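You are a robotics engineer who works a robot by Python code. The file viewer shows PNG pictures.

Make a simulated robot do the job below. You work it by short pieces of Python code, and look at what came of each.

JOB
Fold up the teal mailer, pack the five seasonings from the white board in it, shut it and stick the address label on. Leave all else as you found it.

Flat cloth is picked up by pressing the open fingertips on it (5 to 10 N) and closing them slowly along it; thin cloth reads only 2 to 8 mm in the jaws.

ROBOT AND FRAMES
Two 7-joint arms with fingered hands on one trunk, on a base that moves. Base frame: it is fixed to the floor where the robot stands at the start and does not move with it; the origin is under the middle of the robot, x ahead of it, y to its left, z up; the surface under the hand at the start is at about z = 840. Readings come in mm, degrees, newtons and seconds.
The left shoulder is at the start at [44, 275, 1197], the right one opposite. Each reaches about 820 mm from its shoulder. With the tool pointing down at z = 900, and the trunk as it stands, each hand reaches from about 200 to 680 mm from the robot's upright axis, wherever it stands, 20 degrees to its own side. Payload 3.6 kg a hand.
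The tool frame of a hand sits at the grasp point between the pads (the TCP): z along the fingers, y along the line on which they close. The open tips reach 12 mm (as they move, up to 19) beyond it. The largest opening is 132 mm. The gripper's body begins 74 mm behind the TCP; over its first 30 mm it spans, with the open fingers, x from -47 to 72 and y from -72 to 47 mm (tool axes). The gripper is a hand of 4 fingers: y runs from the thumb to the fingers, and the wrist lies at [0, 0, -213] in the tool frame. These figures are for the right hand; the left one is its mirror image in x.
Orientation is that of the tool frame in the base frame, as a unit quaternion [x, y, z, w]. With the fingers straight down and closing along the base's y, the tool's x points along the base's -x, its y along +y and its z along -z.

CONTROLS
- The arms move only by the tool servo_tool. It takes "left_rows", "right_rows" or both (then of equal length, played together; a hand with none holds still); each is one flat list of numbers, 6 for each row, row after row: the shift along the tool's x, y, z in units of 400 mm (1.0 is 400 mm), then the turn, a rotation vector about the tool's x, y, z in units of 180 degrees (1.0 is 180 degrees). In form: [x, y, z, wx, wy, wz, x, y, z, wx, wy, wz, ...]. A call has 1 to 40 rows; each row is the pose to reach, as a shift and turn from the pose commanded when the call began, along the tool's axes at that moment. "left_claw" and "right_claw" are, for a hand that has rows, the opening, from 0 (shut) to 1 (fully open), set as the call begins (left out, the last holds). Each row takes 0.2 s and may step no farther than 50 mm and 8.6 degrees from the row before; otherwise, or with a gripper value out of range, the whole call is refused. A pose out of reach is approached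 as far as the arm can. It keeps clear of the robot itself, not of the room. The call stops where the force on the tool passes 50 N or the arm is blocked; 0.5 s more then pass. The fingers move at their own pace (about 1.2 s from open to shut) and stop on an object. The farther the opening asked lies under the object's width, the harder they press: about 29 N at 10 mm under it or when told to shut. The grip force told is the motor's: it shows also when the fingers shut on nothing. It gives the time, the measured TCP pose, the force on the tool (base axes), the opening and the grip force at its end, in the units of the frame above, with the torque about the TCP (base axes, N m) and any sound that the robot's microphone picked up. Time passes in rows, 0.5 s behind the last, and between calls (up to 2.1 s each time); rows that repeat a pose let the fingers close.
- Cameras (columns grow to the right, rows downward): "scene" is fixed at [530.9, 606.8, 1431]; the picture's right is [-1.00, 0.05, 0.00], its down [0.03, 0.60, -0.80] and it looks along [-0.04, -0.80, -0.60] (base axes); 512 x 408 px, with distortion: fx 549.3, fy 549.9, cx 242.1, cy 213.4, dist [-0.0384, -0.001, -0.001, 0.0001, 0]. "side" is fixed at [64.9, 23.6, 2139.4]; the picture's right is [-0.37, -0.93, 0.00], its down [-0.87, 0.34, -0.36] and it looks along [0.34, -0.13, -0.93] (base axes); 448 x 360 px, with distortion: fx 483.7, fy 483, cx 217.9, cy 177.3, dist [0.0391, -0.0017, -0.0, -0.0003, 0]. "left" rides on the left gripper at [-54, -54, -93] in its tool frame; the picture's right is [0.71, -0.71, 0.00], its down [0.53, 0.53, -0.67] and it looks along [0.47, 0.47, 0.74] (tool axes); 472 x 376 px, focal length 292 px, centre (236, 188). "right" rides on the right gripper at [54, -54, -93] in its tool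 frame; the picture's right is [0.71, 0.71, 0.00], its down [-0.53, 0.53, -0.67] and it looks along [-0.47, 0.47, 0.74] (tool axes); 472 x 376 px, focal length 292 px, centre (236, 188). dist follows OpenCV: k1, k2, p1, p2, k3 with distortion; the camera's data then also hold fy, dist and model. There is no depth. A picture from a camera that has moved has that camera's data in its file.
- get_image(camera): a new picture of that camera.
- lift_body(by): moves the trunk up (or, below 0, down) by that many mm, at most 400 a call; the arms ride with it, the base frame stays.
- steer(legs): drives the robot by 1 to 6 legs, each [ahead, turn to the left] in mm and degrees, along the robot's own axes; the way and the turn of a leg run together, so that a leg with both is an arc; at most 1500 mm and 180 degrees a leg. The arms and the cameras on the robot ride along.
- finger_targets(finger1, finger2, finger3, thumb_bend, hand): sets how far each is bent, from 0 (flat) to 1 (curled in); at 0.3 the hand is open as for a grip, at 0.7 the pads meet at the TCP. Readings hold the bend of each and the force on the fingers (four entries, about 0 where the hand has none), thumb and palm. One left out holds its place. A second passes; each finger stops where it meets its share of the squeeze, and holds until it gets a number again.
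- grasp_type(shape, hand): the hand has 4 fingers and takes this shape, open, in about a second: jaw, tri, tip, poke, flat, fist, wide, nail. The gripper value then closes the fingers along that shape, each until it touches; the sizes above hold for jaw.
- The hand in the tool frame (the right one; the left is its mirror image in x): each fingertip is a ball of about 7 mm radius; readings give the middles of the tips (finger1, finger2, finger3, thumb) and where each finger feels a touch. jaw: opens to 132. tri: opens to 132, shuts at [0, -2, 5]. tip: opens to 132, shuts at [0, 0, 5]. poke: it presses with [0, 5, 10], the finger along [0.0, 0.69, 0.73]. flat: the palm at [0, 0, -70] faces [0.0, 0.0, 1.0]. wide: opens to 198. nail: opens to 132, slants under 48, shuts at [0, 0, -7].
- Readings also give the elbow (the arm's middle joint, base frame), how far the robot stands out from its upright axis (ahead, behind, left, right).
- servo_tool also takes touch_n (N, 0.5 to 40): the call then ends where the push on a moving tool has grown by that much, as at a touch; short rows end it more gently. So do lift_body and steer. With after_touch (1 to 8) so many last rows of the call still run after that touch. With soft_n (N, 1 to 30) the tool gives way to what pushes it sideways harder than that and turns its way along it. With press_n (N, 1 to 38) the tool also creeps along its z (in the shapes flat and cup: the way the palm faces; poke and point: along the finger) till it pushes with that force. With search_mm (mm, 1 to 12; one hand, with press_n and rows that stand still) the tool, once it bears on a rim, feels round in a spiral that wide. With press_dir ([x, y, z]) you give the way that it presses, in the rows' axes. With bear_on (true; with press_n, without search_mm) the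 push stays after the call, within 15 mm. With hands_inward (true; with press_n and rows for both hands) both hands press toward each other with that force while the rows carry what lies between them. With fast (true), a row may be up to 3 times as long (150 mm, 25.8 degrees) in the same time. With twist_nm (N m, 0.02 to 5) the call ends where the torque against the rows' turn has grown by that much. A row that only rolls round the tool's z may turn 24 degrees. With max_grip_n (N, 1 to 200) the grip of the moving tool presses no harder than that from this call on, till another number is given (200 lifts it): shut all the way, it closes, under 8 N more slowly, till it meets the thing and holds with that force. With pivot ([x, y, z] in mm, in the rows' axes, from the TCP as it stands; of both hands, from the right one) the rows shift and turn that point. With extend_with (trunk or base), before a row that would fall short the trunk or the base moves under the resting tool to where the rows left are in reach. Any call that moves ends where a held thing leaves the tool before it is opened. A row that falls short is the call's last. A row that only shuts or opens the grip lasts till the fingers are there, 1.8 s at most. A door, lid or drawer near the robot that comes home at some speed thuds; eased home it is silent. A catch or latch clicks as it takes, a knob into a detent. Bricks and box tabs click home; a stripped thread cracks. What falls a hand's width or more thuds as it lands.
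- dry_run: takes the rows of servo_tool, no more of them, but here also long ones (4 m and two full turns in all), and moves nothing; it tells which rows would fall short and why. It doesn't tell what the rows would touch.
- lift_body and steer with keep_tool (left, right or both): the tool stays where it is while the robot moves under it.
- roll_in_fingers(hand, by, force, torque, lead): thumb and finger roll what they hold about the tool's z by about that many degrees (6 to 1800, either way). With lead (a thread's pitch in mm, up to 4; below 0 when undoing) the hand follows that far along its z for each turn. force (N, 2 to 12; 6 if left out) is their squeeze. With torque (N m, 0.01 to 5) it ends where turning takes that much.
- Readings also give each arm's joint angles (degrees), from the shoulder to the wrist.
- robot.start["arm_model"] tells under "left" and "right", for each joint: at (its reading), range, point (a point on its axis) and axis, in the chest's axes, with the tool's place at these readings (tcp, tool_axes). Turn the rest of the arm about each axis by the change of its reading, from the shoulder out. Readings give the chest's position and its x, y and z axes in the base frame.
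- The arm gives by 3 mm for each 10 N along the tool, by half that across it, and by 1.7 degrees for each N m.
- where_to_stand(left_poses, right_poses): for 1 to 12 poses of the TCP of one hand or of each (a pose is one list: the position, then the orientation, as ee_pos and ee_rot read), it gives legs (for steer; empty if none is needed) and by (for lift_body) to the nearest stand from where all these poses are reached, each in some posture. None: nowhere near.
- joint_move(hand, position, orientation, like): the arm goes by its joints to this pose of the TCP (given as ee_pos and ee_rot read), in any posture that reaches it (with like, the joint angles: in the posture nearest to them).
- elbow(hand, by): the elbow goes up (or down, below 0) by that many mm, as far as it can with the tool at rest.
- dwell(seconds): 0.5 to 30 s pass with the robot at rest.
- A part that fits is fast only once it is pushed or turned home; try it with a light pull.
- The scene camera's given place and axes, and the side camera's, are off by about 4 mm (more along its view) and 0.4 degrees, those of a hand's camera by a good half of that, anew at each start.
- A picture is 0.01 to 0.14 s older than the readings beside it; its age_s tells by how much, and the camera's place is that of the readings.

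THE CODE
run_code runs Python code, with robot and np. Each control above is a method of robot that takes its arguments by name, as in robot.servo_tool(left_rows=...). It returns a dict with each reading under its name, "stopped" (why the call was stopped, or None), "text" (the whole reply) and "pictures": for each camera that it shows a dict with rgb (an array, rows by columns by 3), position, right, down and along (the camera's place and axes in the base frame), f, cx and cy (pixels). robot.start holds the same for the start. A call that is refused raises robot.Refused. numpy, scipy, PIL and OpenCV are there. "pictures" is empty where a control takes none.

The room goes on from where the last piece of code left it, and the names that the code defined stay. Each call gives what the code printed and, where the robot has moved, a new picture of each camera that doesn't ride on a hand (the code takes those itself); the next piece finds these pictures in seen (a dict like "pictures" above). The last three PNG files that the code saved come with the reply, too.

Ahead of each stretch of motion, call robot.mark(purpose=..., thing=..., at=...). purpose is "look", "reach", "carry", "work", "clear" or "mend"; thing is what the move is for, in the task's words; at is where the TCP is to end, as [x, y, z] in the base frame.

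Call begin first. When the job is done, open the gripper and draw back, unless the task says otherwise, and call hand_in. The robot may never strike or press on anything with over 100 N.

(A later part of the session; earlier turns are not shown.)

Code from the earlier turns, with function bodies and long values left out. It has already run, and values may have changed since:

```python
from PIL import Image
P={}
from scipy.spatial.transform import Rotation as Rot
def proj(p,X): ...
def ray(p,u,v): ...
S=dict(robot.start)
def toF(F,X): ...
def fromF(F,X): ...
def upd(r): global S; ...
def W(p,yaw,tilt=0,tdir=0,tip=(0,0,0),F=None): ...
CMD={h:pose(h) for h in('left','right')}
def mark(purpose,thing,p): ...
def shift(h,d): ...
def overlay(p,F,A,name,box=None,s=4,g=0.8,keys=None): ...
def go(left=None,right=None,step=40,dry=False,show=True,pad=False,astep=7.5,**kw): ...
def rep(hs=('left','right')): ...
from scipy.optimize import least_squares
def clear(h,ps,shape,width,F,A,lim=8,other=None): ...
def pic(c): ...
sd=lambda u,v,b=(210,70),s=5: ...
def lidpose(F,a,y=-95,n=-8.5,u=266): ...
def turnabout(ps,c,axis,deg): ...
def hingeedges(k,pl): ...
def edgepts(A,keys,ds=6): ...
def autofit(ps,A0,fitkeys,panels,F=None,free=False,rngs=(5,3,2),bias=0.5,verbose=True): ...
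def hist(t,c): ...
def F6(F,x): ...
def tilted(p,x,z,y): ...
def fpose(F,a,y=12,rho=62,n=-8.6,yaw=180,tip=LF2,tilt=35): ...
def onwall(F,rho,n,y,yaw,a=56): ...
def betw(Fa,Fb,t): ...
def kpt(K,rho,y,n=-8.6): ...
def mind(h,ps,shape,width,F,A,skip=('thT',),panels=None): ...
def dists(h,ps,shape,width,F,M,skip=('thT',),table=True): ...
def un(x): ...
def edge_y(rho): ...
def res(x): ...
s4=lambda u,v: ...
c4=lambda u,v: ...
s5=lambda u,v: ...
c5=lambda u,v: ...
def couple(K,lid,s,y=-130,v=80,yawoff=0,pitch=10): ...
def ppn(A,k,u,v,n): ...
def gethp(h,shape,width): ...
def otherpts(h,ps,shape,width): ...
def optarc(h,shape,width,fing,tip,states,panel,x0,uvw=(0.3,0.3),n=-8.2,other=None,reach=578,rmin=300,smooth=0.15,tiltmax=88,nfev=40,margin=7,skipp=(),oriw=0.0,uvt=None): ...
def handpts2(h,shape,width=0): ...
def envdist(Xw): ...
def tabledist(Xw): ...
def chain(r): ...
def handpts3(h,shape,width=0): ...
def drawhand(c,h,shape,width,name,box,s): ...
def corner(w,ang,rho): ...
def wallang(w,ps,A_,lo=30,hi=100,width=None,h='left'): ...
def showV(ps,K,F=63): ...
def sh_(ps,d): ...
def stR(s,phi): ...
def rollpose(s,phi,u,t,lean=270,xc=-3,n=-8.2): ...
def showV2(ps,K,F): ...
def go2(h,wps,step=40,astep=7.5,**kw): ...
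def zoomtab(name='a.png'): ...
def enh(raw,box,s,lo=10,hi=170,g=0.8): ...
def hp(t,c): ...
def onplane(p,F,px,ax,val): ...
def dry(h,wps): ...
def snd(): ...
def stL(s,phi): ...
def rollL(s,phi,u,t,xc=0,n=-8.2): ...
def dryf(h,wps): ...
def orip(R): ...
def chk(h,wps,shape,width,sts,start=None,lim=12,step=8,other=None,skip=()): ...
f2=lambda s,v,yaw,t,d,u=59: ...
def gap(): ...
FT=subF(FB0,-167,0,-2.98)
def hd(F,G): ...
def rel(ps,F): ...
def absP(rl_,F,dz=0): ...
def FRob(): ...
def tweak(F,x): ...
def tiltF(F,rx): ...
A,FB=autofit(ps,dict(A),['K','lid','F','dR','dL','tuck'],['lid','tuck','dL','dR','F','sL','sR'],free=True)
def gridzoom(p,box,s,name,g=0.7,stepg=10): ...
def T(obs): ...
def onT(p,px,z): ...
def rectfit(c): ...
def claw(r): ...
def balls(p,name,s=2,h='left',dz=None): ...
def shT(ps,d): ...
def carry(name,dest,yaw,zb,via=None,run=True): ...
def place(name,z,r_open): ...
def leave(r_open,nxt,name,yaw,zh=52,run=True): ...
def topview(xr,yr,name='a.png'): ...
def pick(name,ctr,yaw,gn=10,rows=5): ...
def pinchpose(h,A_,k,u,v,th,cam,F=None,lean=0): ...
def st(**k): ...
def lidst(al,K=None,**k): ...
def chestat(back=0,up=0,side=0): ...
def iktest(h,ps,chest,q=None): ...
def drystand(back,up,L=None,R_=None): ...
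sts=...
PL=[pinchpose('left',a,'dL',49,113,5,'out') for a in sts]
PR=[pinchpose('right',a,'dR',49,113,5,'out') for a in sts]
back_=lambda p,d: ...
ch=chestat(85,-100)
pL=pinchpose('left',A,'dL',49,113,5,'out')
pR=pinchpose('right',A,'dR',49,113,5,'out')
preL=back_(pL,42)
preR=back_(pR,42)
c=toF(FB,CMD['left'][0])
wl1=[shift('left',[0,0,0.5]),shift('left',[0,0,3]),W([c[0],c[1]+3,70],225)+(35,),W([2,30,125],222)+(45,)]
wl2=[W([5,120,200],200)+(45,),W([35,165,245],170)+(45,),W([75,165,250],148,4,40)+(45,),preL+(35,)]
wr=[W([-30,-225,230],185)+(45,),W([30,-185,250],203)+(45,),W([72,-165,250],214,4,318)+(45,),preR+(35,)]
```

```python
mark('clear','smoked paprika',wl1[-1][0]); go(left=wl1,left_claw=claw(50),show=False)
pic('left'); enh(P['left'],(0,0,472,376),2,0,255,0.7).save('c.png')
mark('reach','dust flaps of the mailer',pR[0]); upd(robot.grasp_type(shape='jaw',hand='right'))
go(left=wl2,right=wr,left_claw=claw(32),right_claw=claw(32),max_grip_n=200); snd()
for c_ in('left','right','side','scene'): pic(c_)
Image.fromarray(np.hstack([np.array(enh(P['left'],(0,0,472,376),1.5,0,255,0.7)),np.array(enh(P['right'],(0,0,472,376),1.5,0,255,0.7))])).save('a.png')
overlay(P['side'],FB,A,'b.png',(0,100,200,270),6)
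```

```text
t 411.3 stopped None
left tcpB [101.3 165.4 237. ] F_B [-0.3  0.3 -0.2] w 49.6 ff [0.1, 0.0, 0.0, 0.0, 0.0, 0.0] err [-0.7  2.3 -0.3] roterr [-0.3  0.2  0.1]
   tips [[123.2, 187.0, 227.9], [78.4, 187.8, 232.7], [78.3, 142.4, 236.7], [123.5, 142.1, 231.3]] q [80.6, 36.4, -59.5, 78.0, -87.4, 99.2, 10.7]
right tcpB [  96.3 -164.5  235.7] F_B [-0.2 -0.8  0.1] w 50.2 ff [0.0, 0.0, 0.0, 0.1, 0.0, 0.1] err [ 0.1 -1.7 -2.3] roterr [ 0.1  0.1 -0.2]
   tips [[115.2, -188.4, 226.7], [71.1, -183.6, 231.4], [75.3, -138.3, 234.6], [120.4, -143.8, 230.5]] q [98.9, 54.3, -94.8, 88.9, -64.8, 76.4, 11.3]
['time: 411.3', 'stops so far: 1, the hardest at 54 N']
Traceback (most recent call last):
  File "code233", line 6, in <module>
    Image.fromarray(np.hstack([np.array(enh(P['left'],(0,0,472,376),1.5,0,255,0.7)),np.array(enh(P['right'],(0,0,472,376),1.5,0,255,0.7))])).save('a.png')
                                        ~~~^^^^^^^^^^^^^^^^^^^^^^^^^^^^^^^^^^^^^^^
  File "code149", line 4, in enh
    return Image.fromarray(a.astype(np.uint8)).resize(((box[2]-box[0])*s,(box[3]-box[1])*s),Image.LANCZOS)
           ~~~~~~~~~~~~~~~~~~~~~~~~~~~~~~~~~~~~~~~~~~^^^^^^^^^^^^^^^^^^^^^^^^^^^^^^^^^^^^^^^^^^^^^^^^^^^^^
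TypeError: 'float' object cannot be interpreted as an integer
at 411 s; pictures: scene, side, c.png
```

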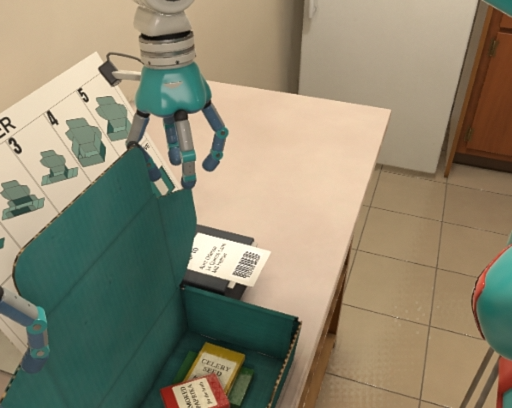

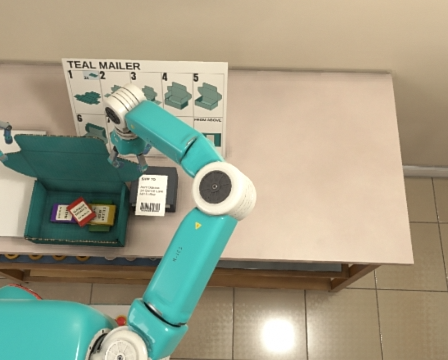

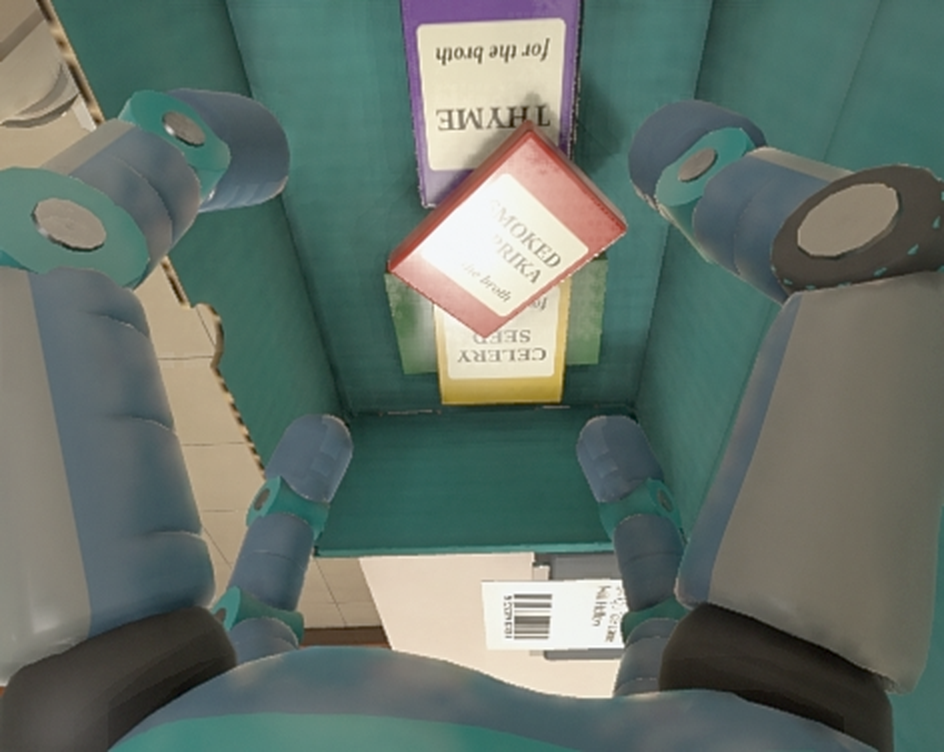

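```python
PLAB={k:P[k] for k in('left','right','side','scene')}
mark('reach','dust flaps of the mailer',pR[0])
r=upd(robot.steer(legs=[[-85,0]],keep_tool='both')); print(r['stopped'],toF(FT,FRob()[0]))
r=upd(robot.lift_body(by=-100,keep_tool='both')); print(r['stopped'],S['chest position'],S['chest axes']); rep()
for c_ in('left','right','side','scene'): pic(c_)
overlay(P['left'],FB,A,'a.png',(0,0,472,376),2); overlay(P['right'],FB,A,'b.png',(0,0,472,376),2); overlay(P['scene'],FB,A,'c.png',(0,100,330,408),3)
```

```text
None [-397.2  649.5    0. ]
None [130.4, 445.5, 1139.2] [[0.9229, -0.3835, -0.033], [0.3837, 0.9234, 0.0], [0.0305, -0.0127, 0.9995]]
t 416.1 stopped None
left tcpB [100.6 165.7 238.5] F_B [ 0.1  0.  -0.5] w 49.5 ff [0.0, 0.0, 0.0, 0.0, 0.1, 0.0] err [-1.4  2.6  1.2] roterr [-0.3  0.2  0.4]
   tips [[122.4, 187.4, 229.4], [77.6, 188.1, 234.2], [77.7, 142.6, 238.2], [122.9, 142.6, 232.8]] q [100.3, 22.5, -60.6, 31.7, -88.0, 107.6, -14.5]
right tcpB [  95.5 -161.7  235.3] F_B [-0.6  0.7  1. ] w 50.2 ff [0.0, 0.0, 0.0, 0.1, 0.1, 0.0] err [-0.7  1.2 -2.7] roterr [ 0.2  0.  -0. ]
   tips [[114.6, -185.5, 226.3], [70.4, -180.8, 230.9], [74.5, -135.5, 234.3], [119.7, -140.9, 230.1]] q [106.0, 42.1, -90.7, 53.9, -60.5, 94.5, -4.8]
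at 416 s; pictures: scene, side, a.png, b.png, c.png
```

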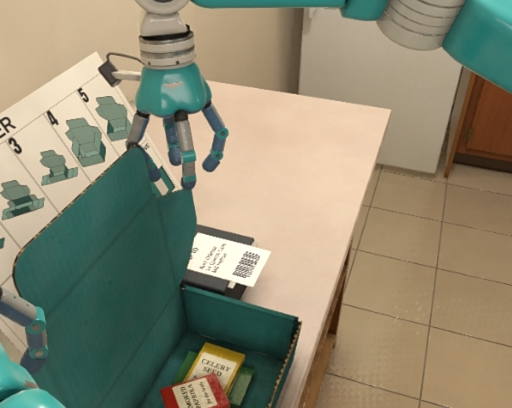

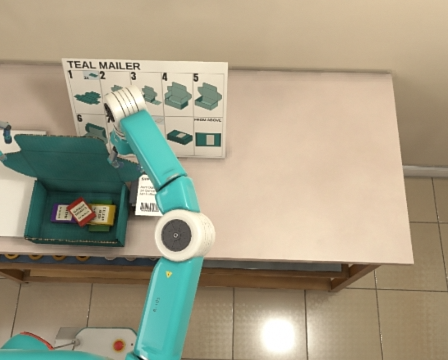

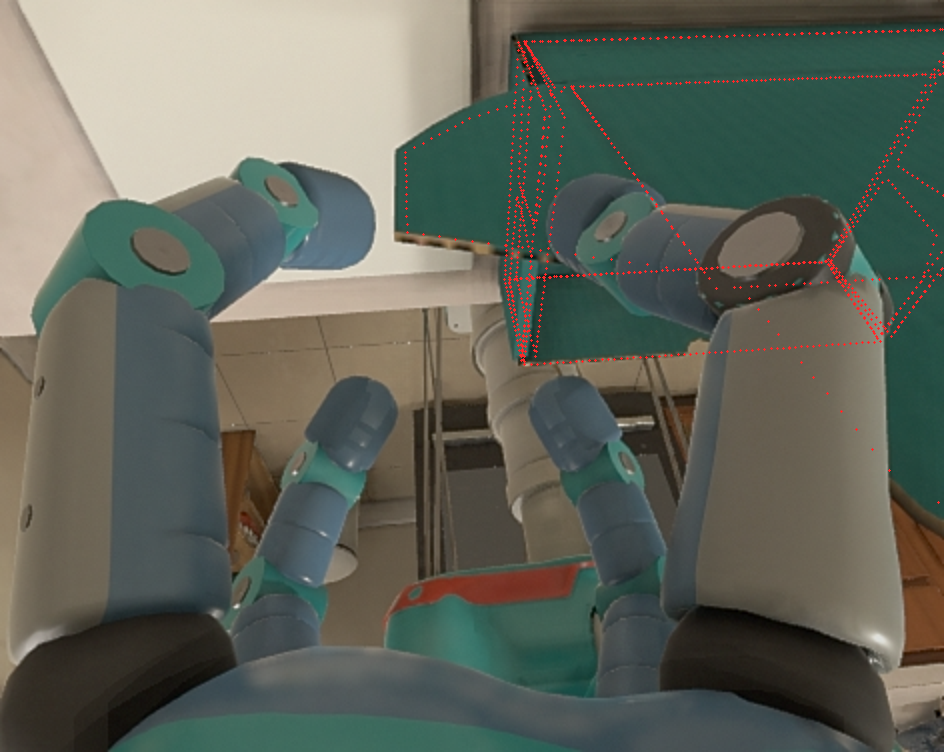

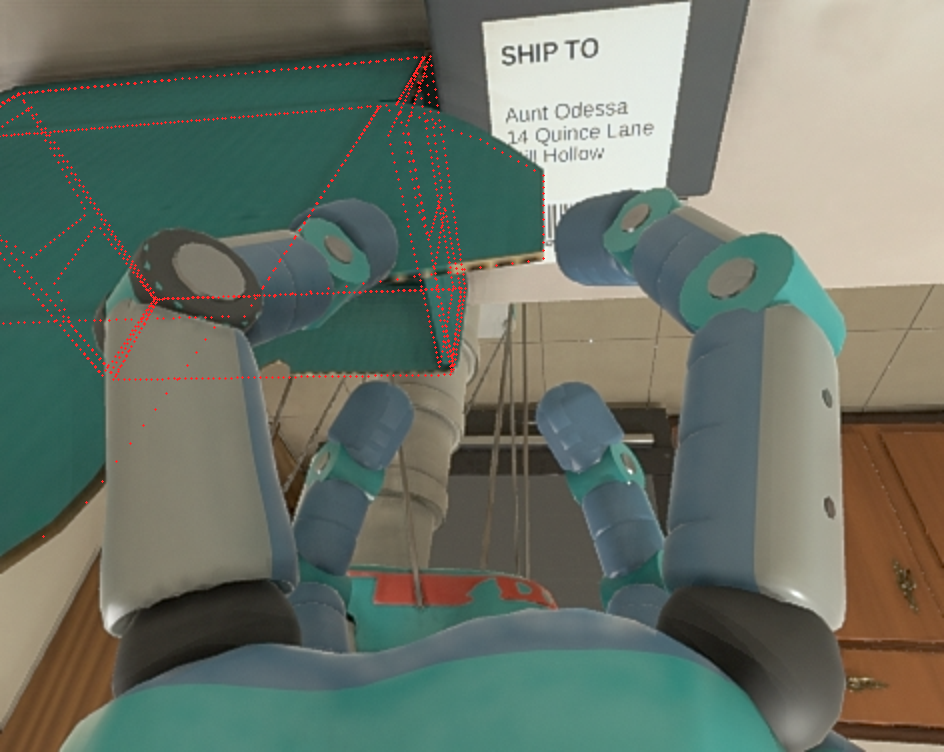

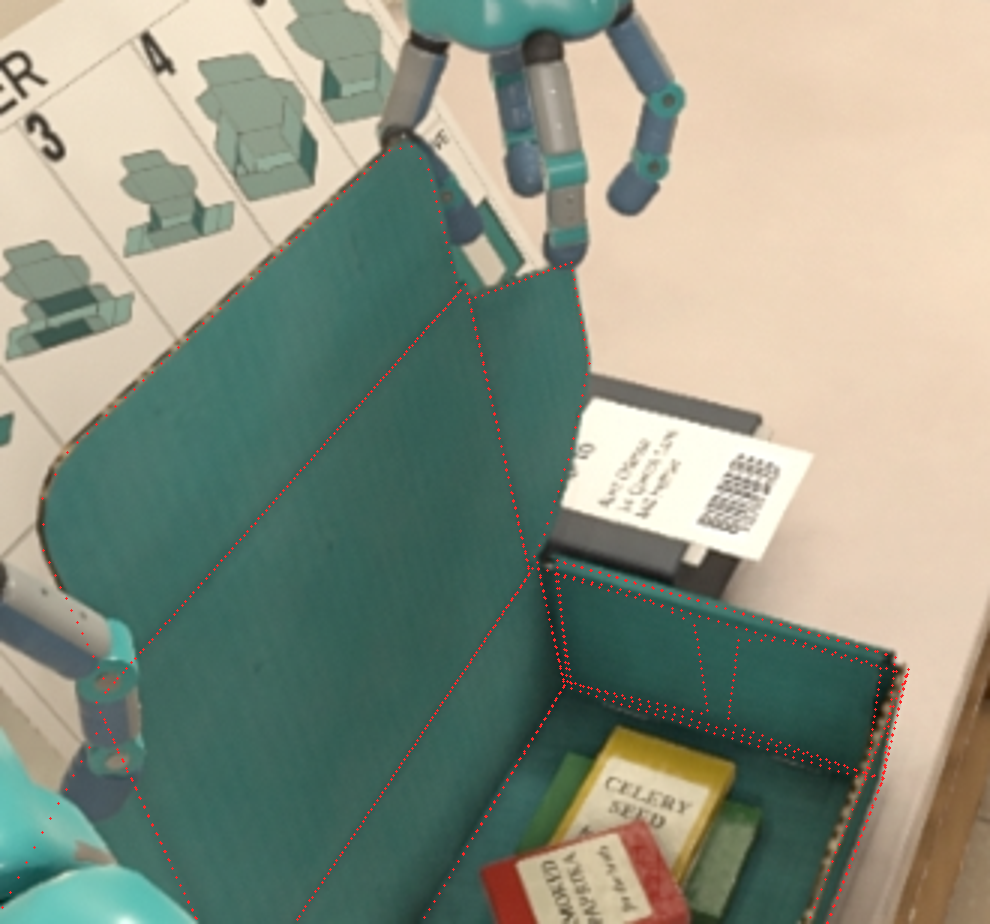

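```python
def dstates():
    a0,b0=A['dL'],A['dR']
    return [st(dL=a0+(100-a0)*t,dR=b0+(100-b0)*t) for t in np.linspace(0,1,11)]
s1=dstates(); s2=[lidst(al,K,dL=d,dR=d) for al,K,d in((88,84.5,100),(80,85.5,100),(72,87,100),(64,88,100),(57,89,100),(50,89.5,100),(44,90,99),(38,90,96))]
PL=[pinchpose('left',a,'dL',49,113,5,'out') for a in s1+s2]; PR=[pinchpose('right',a,'dR',49,113,5,'out') for a in s1+s2]
print(drystand(0,0,PL+[back_(PL[-1],35)],PR+[back_(PR[-1],35)]))
chk('left',[PL[0]],'jaw',50,A,lim=12); chk('right',[PR[0]],'jaw',50,A,lim=12)
```

```text
right hand would fall short: row 20 (row 20: joint 4, 7 at its end (1 is at the shoulder); short by 5.0 mm and 0.0 degrees; another posture of the arm reaches the last pose; with extend_with the robot looks for a place from which the rows are in reach)
0 [ 98. 159. 196.] 
0 [  92. -159.  196.]
at 416 s; pictures: scene, side
```

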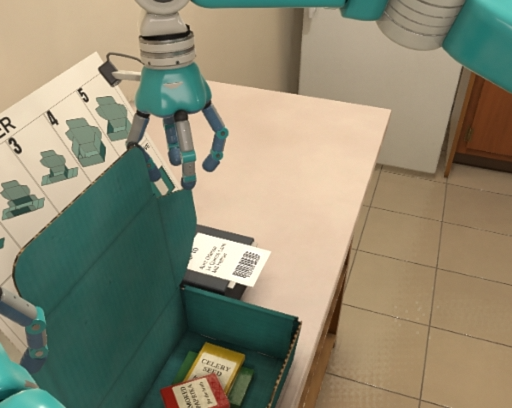

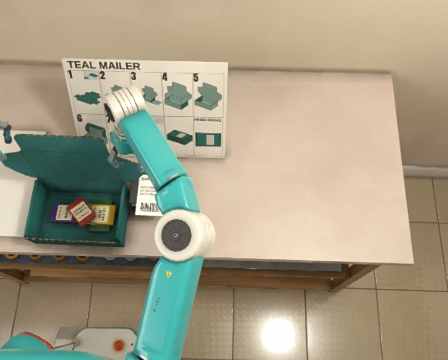

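```python
mark('reach','dust flaps of the mailer',PR[0][0])
go(left=[PL[0]],right=[PR[0]],step=14,show=False)
print(S['left_finger forces'],S['right_finger forces'],S['stopped'])
if max(S['left_finger forces']+S['right_finger forces'])<1:
    go(left=[PL[0]]*3,right=[PR[0]]*3,left_claw=0.0,right_claw=0.0,max_grip_n=25)
def both(name='a.png',g=0.7):
    pic('left');pic('right'); Image.fromarray(np.hstack([np.array(enh(P[k],(0,0,472,376),2,0,255,g)) for k in('left','right')])).resize((1416,564),Image.LANCZOS).save(name)
both()
```

```text
[0.0, 0.1, 0.0, 0.1, 0.0, 0.0] [0.0, 0.0, 0.0, 0.0, 0.1, 0.0] None
t 419.6 stopped None
left tcpB [ 98.2 160.6 195.9] F_B [ 0.3 -0.3 -0.4] w 0.1 ff [25.9, 22.3, 23.3, 0.0, 32.5, 0.0] err [0.5 1.1 0.2] roterr [-0.3  0.2  0.4]
   tips [[100.4, 164.5, 190.4], [92.1, 165.7, 191.5], [91.9, 154.0, 192.3], [101.8, 155.9, 189.3]] q [94.6, 25.0, -60.9, 41.6, -88.1, 103.9, -9.5]
right tcpB [  91.2 -158.7  191.6] F_B [0.7 0.9 0.7] w 5.1 ff [22.6, 20.6, 22.1, 0.1, 23.9, 0.1] err [-1.   0.5 -4.7] roterr [ 0.2  0.  -0. ]
   tips [[95.3, -163.9, 186.9], [84.8, -162.9, 187.7], [85.7, -151.8, 189.0], [95.9, -153.7, 187.5]] q [102.5, 43.2, -91.2, 59.5, -62.0, 89.3, -2.3]
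  >> left_touch: [[-4.1, 1.1, 7.7], [-2.4, 6.4, 5.8], [5.2, -2.6, 5.6], [1.9, -2.8, 6.4]]
  >> right_touch: [[5.5, 2.6, 6.3], [3.5, 5.0, 4.9], [-4.8, -2.5, 5.6], [-2.2, -3.9, 4.0]]
at 420 s; pictures: scene, side, a.png
```

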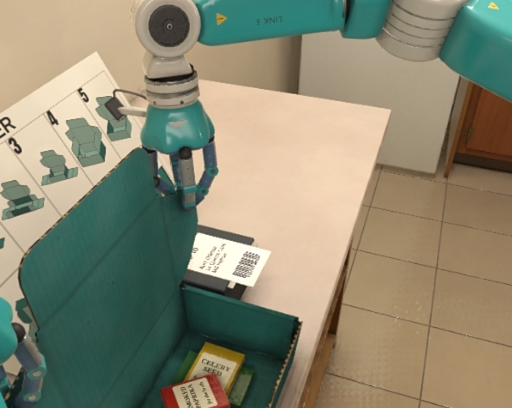

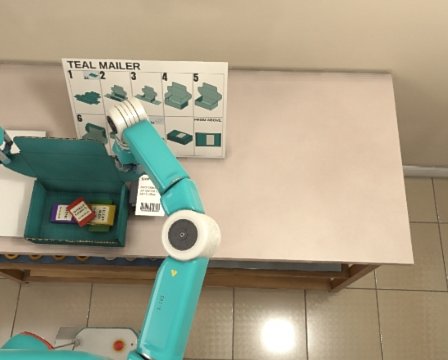

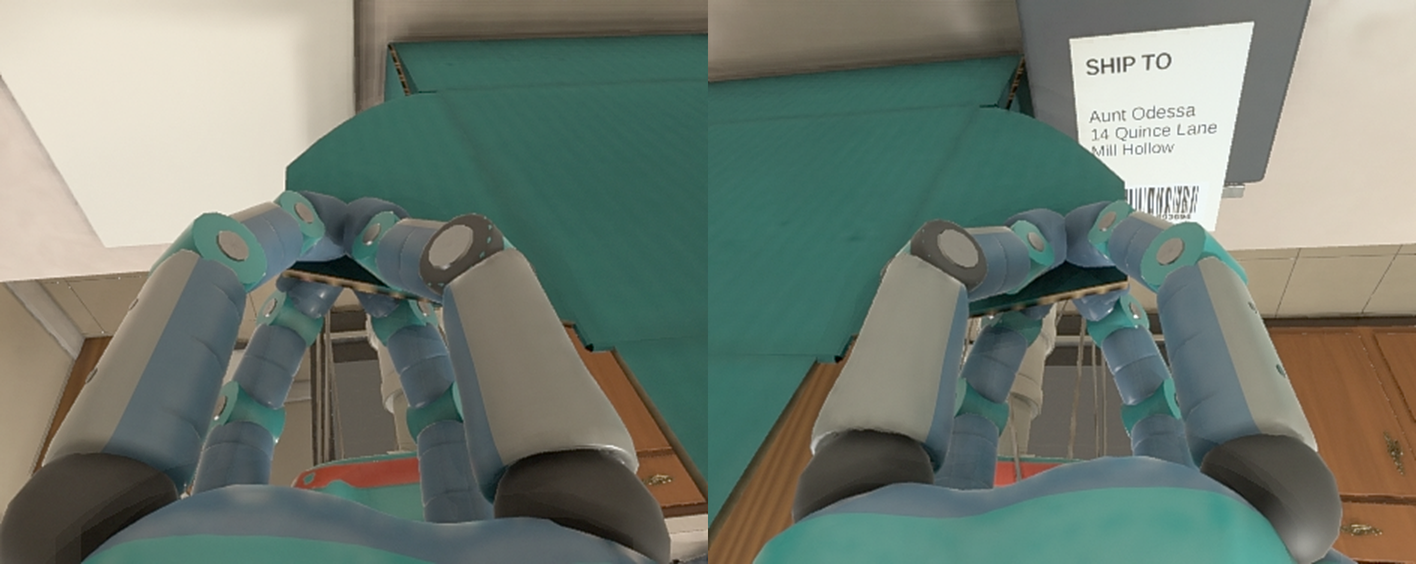

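```python
mark('work','dust flaps of the mailer',PR[10][0])
go(left=PL[1:6],right=PR[1:6]); 
pic('side');pic('scene'); both()
overlay(P['side'],FB,s1[5],'b.png',(0,100,200,270),6); overlay(P['scene'],FB,s1[5],'c.png',(0,100,330,408),3)
print(S['left_wrist_torque'],S['right_wrist_torque'])
```

```text
t 422.1 stopped None
left tcpB [ 59.9 144.1 200. ] F_B [ 0.3  0.7 -0.7] w 0.1 ff [29.3, 22.2, 27.7, 0.1, 33.7, 0.0] err [0.3 2.2 0.3] roterr [-0.5  0.2  0.3]
   tips [[58.2, 148.8, 195.0], [51.8, 143.0, 195.9], [60.8, 135.4, 195.6], [65.5, 144.4, 193.1]] q [92.1, 31.7, -60.8, 64.4, -87.2, 101.9, 55.8]
right tcpB [  55.6 -140.7  197.7] F_B [-0.1 -1.2 -1. ] w 5.1 ff [26.2, 22.8, 26.7, 0.0, 28.0, 0.0] err [-2.3 -0.8 -2.2] roterr [ 0.2 -0.1  0.1]
   tips [[54.4, -147.6, 193.5], [48.0, -139.1, 193.9], [56.8, -132.2, 194.4], [61.3, -141.6, 193.6]] q [108.1, 47.7, -96.7, 75.9, -61.2, 81.6, 54.5]
  >> left_touch: [[-4.1, 2.5, 6.8], [-2.7, 6.4, 5.9], [6.9, -2.4, 7.5], [1.5, -2.8, 5.5]]
  >> right_touch: [[5.0, 2.4, 7.3], [3.2, 4.9, 7.5], [-5.7, -2.7, 6.8], [-1.6, -3.9, 4.0]]
[-0.05, -0.01, -0.07] [0.06, 0.02, 0.05]
at 422 s; pictures: scene, side, a.png, b.png, c.png
```

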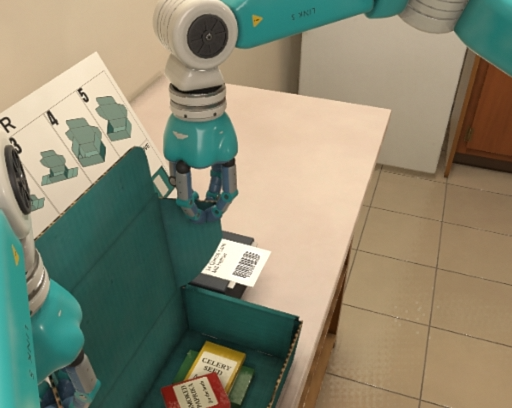

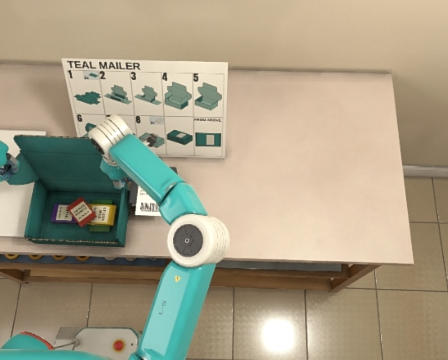

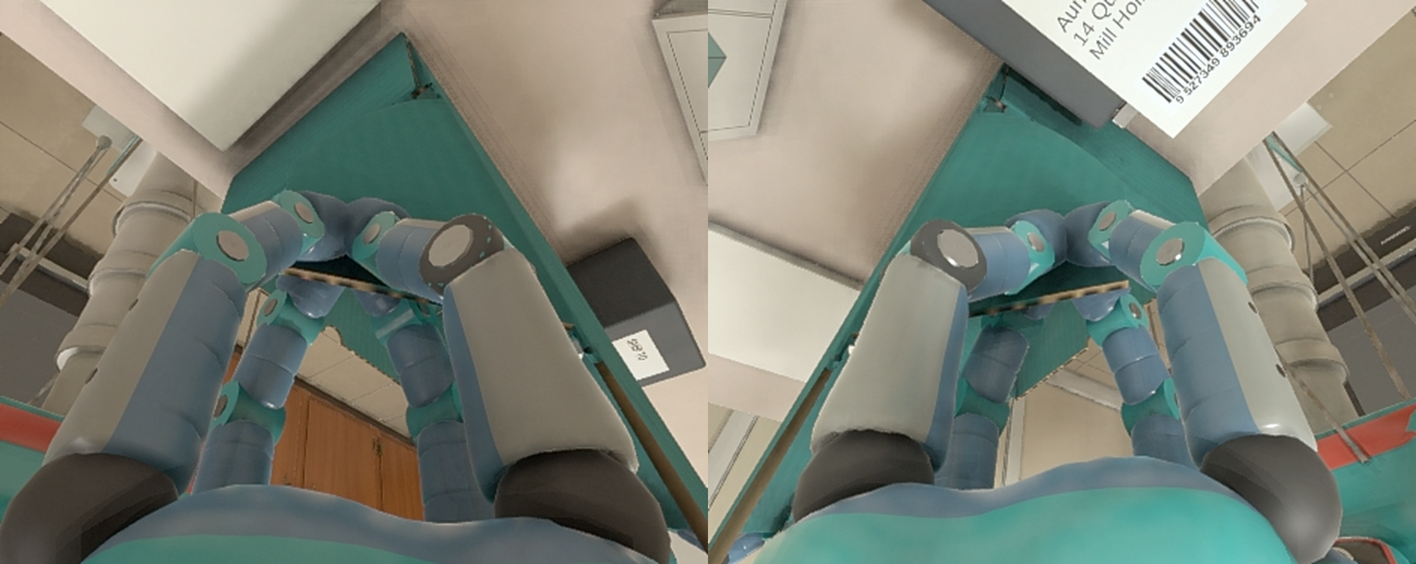

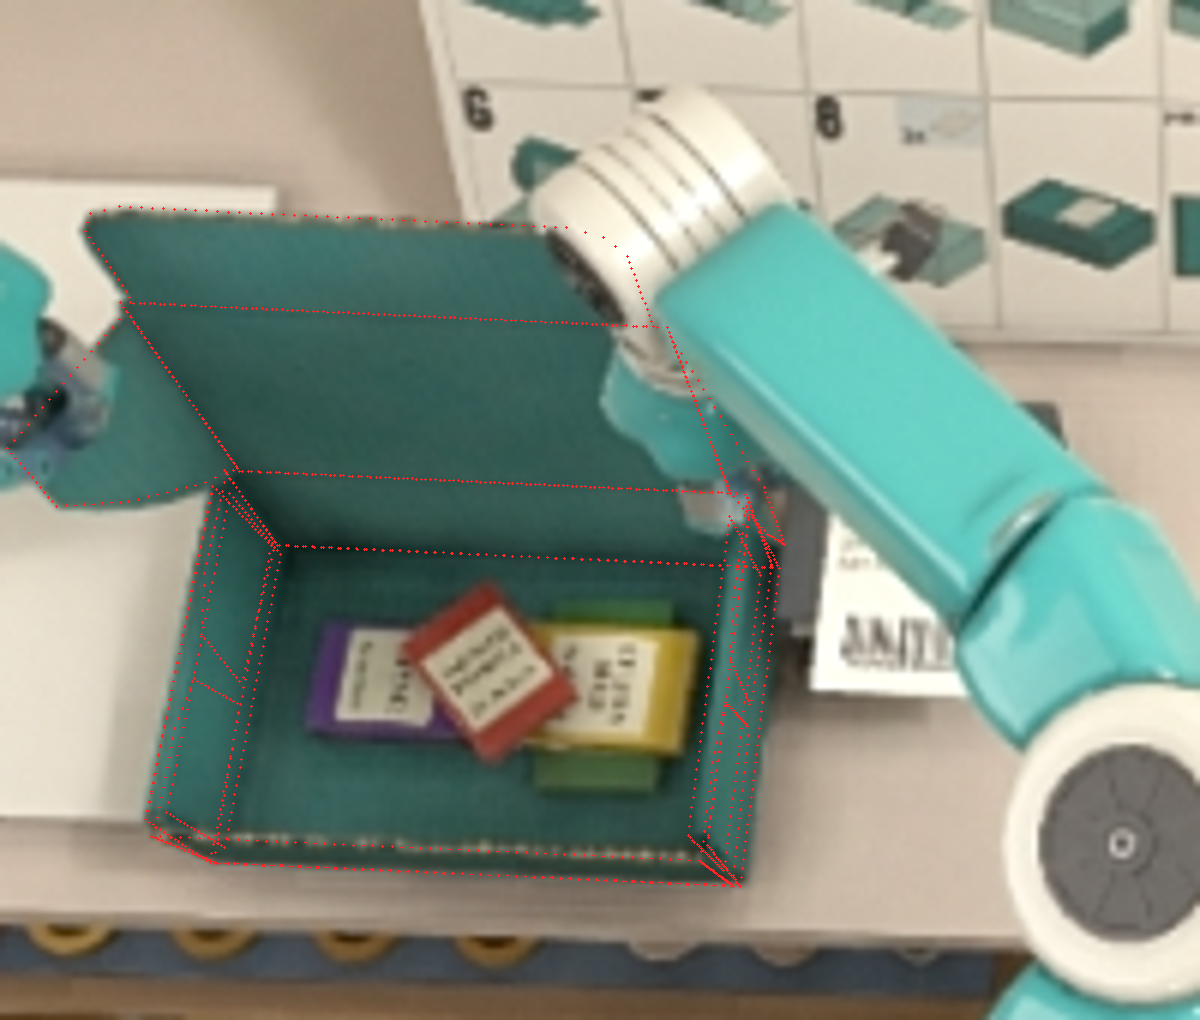

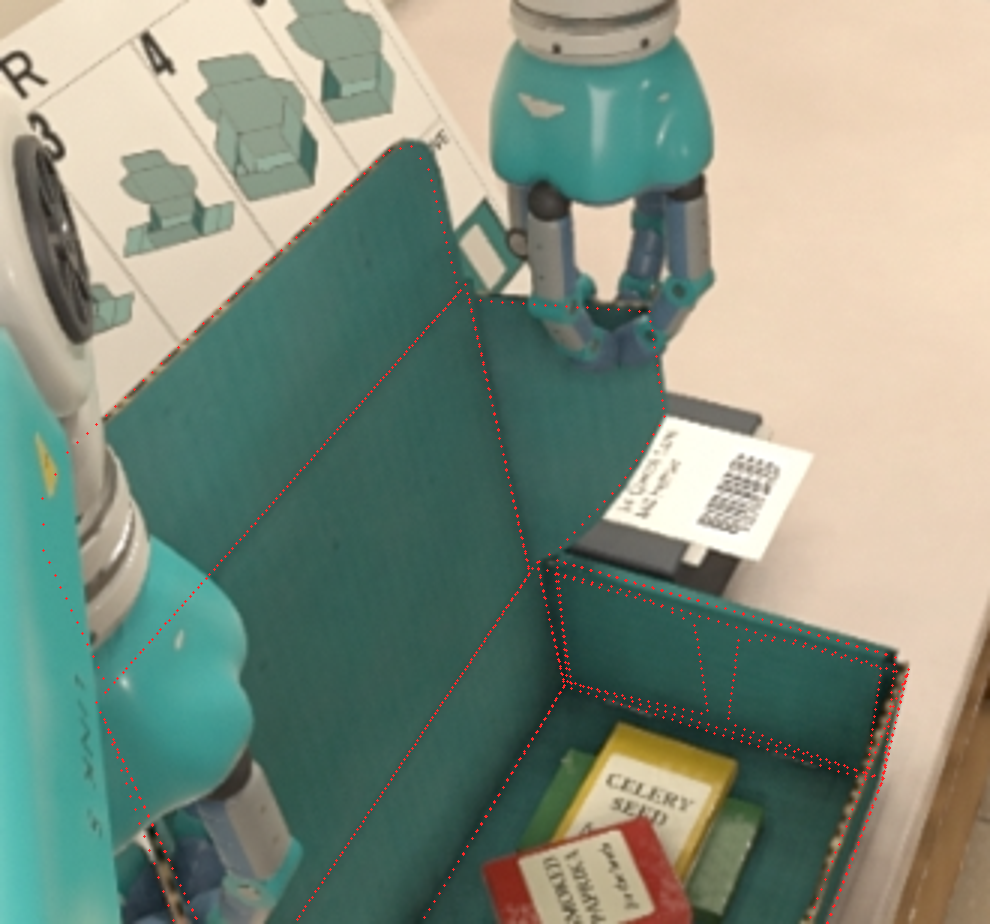

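```python
mark('work','lid of the mailer',PR[-1][0])
go(left=PL[6:15],right=PR[6:15]); 
pic('side');pic('scene'); 
def both(name='a.png',g=0.7,A_=None):
    pic('left');pic('right'); ims=[]
    for k in('left','right'):
        if A_ is None: ims.append(np.array(enh(P[k],(0,0,472,376),2,0,255,g)))
        else: overlay(P[k],FB,A_,'tmp.jpg',(0,0,472,376),2); ims.append(np.array(Image.open('tmp.jpg')))
    Image.fromarray(np.hstack(ims)).save(name)
both(A_=s2[3])
overlay(P['side'],FB,s2[3],'b.png',(0,100,200,270),6); overlay(P['scene'],FB,s2[3],'c.png',(0,100,330,408),3)
print(S['left_wrist_torque'],S['right_wrist_torque'])
```

```text
t 426.3 stopped None
left tcpB [-17.  102.5 163.6] F_B [ 1.6 -0.1  2.4] w 0.2 ff [33.4, 24.6, 29.9, 0.1, 34.3, 0.0] err [-0.7  1.1  0. ] roterr [-0.1  0.2  0.4]
   tips [[-18.7, 104.6, 157.0], [-18.4, 95.9, 157.4], [-8.3, 98.0, 163.0], [-11.4, 107.7, 160.8]] q [88.9, 37.6, -69.1, 113.6, -116.3, 93.9, 146.3]
right tcpB [-16.6 -99.4 161.5] F_B [ 0.2  0.4 -1.2] w 5.0 ff [29.5, 24.3, 27.7, 0.0, 26.1, 0.0] err [-0.3  2.  -2.1] roterr [ 0.   0.  -0.1]
   tips [[-19.8, -103.5, 155.2], [-18.0, -93.1, 155.8], [-8.7, -94.7, 161.8], [-11.9, -104.5, 159.8]] q [128.4, 47.1, -118.8, 122.7, -102.6, 53.1, 160.7]
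  >> left_touch: [[-3.8, 2.4, 6.8], [-3.0, 6.2, 7.0], [7.6, -2.9, 7.0], [0.9, -3.0, 4.7]]
  >> right_touch: [[6.2, 1.9, 7.1], [3.4, 4.9, 7.4], [-6.1, -3.1, 6.2], [-2.1, -4.4, 4.0]]
[-0.05, 0.01, -0.14] [0.0, 0.03, 0.05]
at 426 s; pictures: scene, side, a.png, b.png, c.png
```

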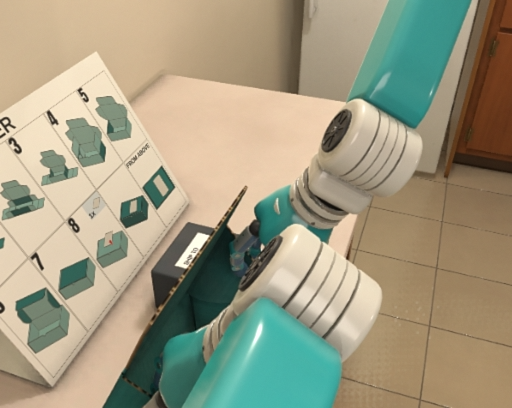

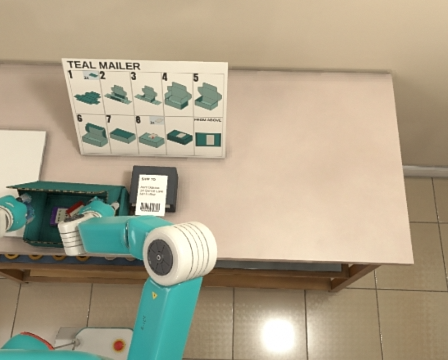

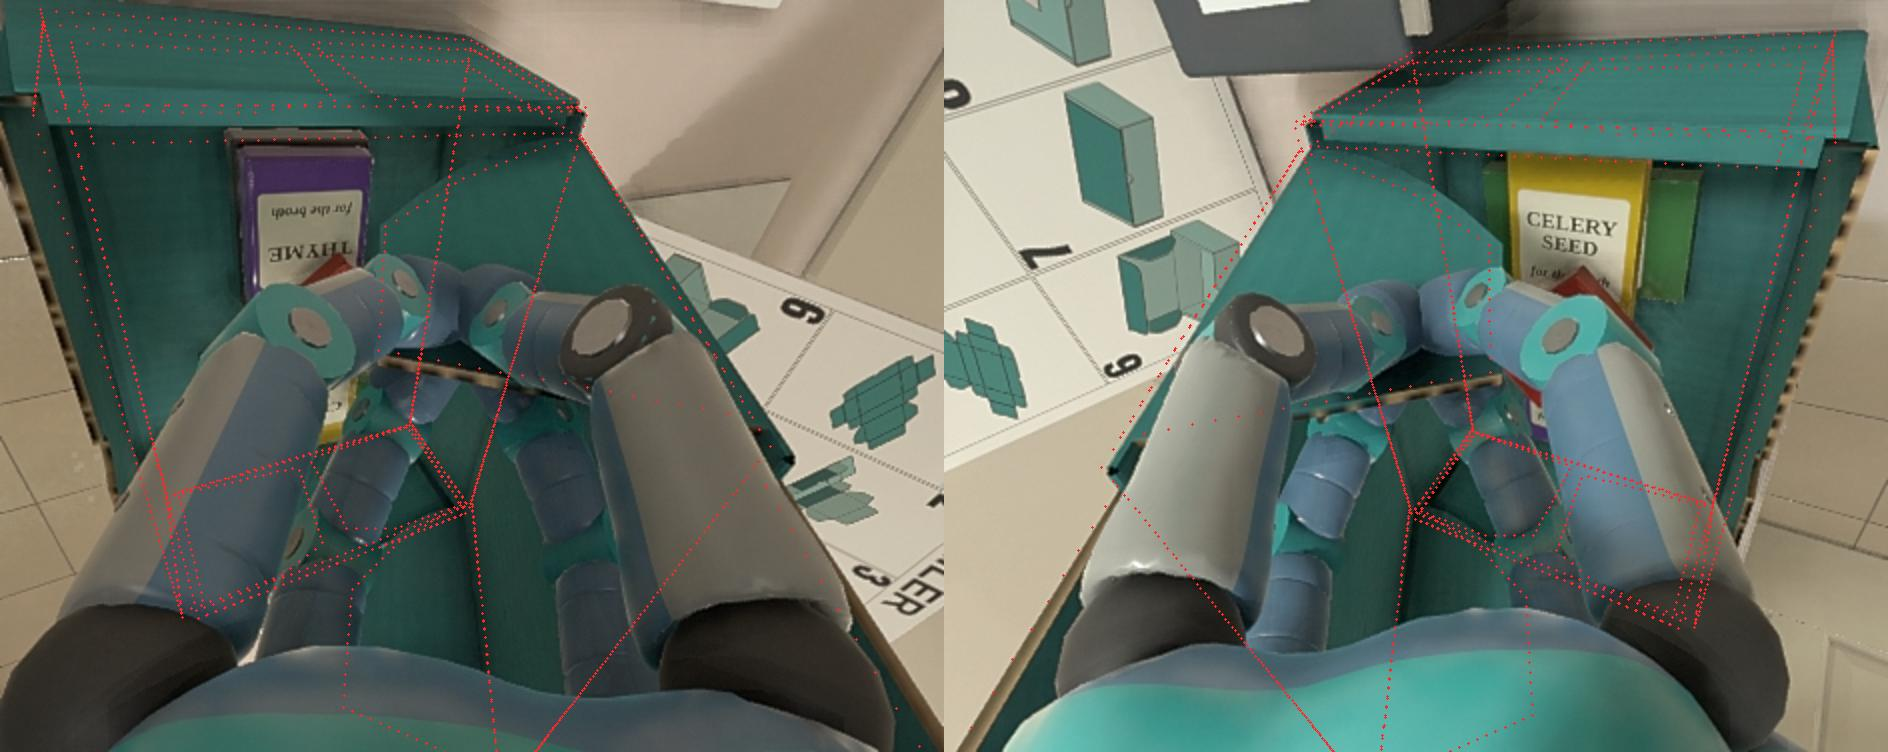

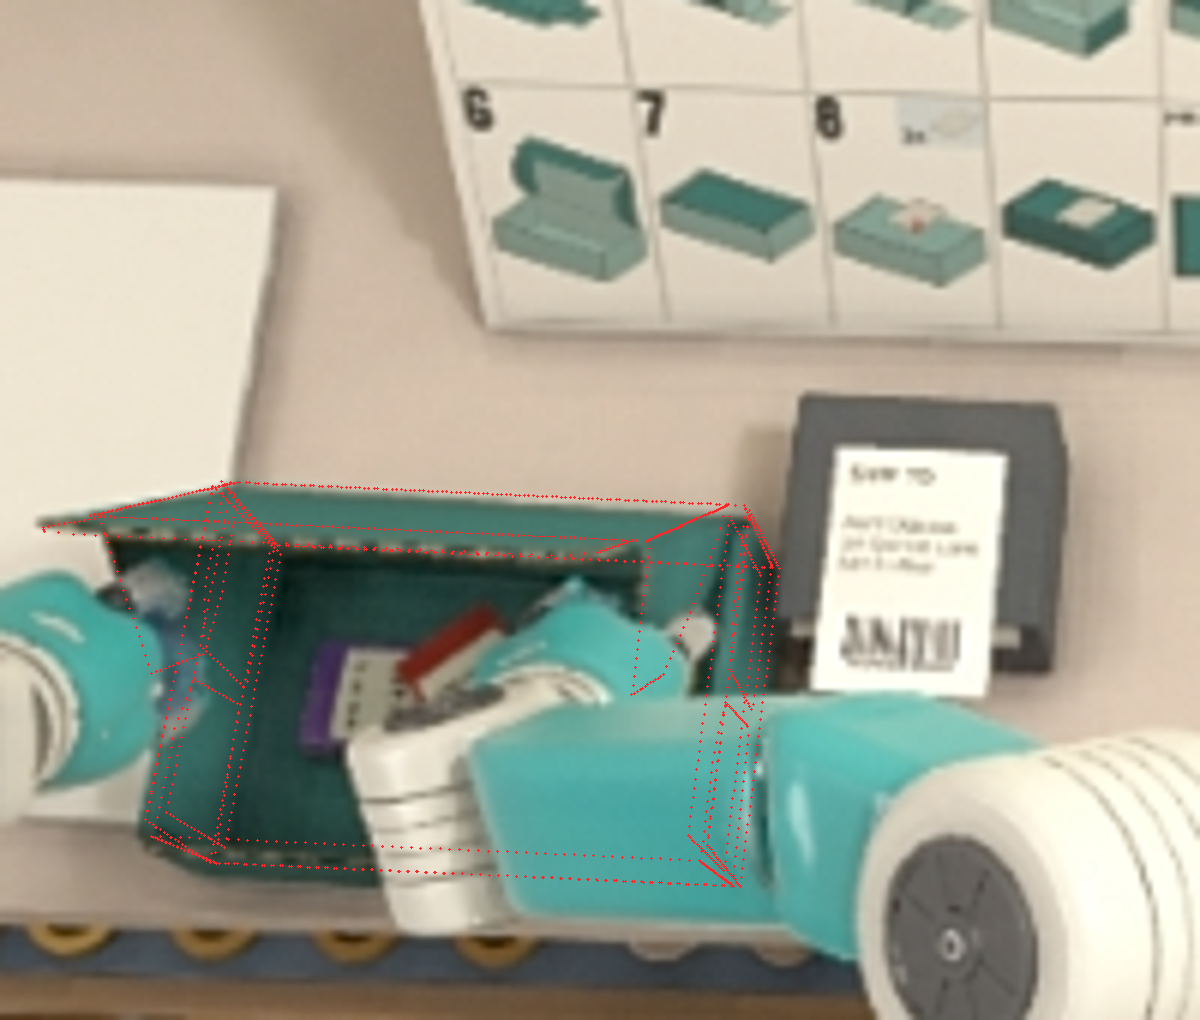

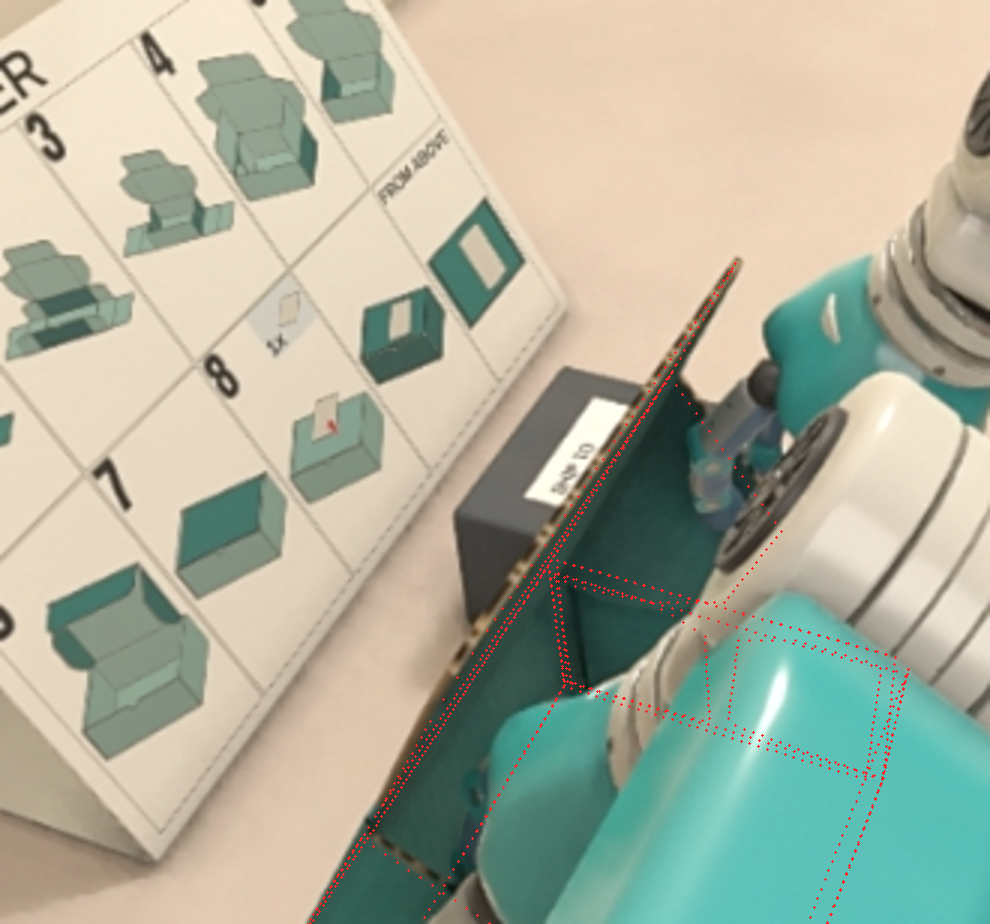

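```python
enh(P['left'],(0,0,330,150),4,0,200,0.7).save('a.png'); enh(P['right'],(142,0,472,150),4,0,200,0.7).save('b.png')
```

```text
at 426 s; pictures: a.png, b.png
```

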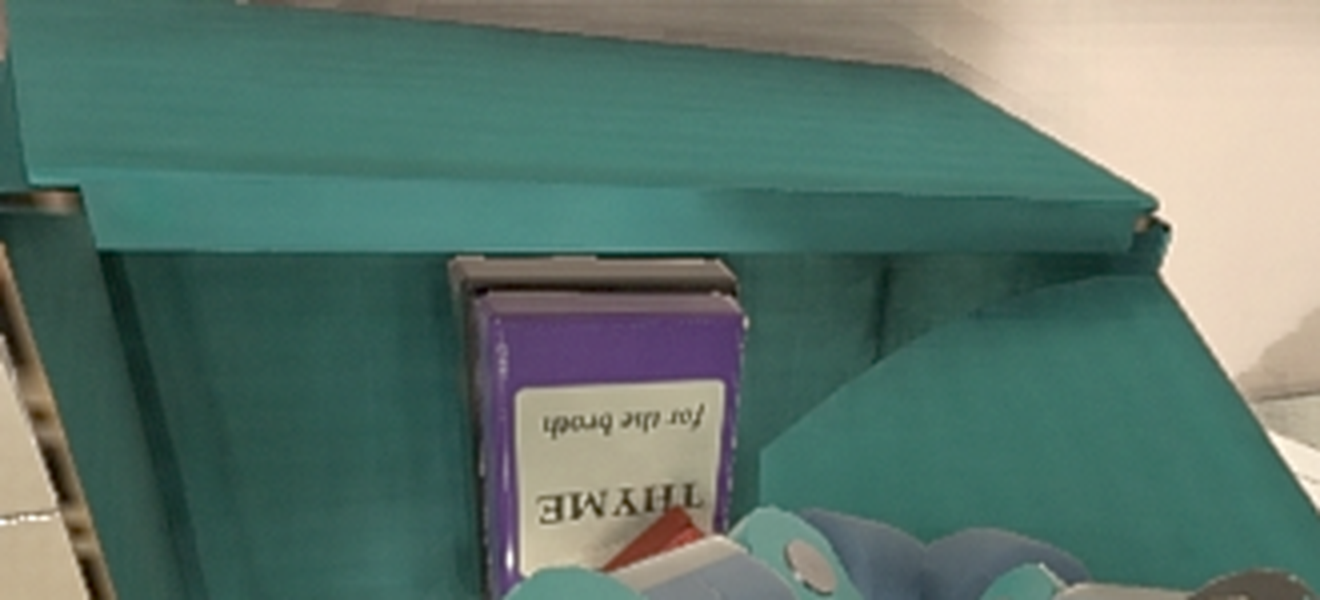

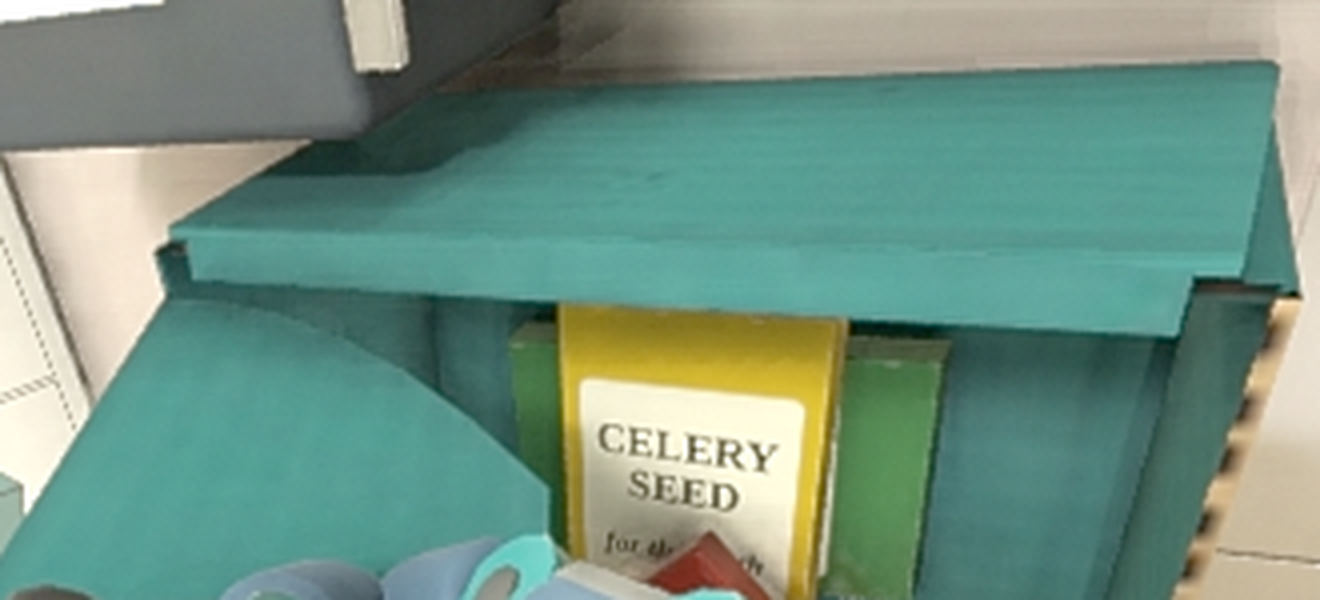

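```python
Lp,Rp=P['left'],P['right']
obs=[(Lp,(-76.5,121.4,78.5),(30/4,183/4)),(Lp,(76.5,121.4,78.5),(1158/4,207/4)),(Lp,(76.5,121.4,0),(935/4,70/4)),(Lp,(-73,111.5,81),(98/4,250/4)),(Lp,(73,111.5,81),(1130/4,248/4)),
(Rp,(-76.5,-121.4,78.5),(142+1243/4,274/4)),(Rp,(76.5,-121.4,78.5),(142+168/4,236/4)),(Rp,(-76.5,-121.4,0),(142+1277/4,62/4)),(Rp,(-73,-111.5,81),(142+1175/4,337/4)),(Rp,(73,-111.5,81),(142+192/4,279/4))]
def fr6(x): return (fromF(FB,x[:3]),FB[1]@Rot.from_rotvec(np.radians(x[3:6])).as_matrix())
for mask in([1,1,0,0,0,1],[1,1,1,1,1,1]):
    m=np.array(mask,float)
    s=least_squares(lambda x:np.concatenate([proj(p,fromF(fr6(x*m),np.array(X,float)))-px for p,X,px in obs]+[x*1e-3]),np.zeros(6)); print(s.x.round(1),s.fun[:20].round(1))
G=fr6(s.x)
def onplane(p,uv,F,ax,val):
    o,d=p['position'],ray(p,*uv); d=d[1] if isinstance(d,tuple) else d
    o=toF(F,np.array(o)); d=d@F[1]; return o+d*(val-o[ax])/d[ax]
print('K top L',onplane(Lp,(1170/4,230/4),G,1,117),'K top R',onplane(Rp,(142+157/4,250/4),G,1,-117),'F top R',onplane(Rp,(142+1300/4,296/4),G,1,-118))
```

```text
[-7.6  1.4  0.   0.   0.  -0.3] [ 3.6 -2.6 -4.6 -2.5 -5.1 -1.5  3.3  6.2 -3.5  3.4 -0.9 -2.4  2.2  0.5  1.  -0.3 -0.2  5.5  1.7  5.6]
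[-6.1  2.2  0.1  0.5 -1.4 -0.3] [ 2.3 -3.7 -2.5 -1.2 -1.7 -1.4  1.9  5.2 -1.6  4.7  0.4 -4.2  1.9  1.3 -2.3  0.2  1.4  3.6  1.5  6.4]
K top L [ 83.  117.   78.8] K top R [  88.3 -117.    71. ] F top R [ -82.5 -118.    80.3]
at 426 s; pictures: none, as the robot has not moved
```

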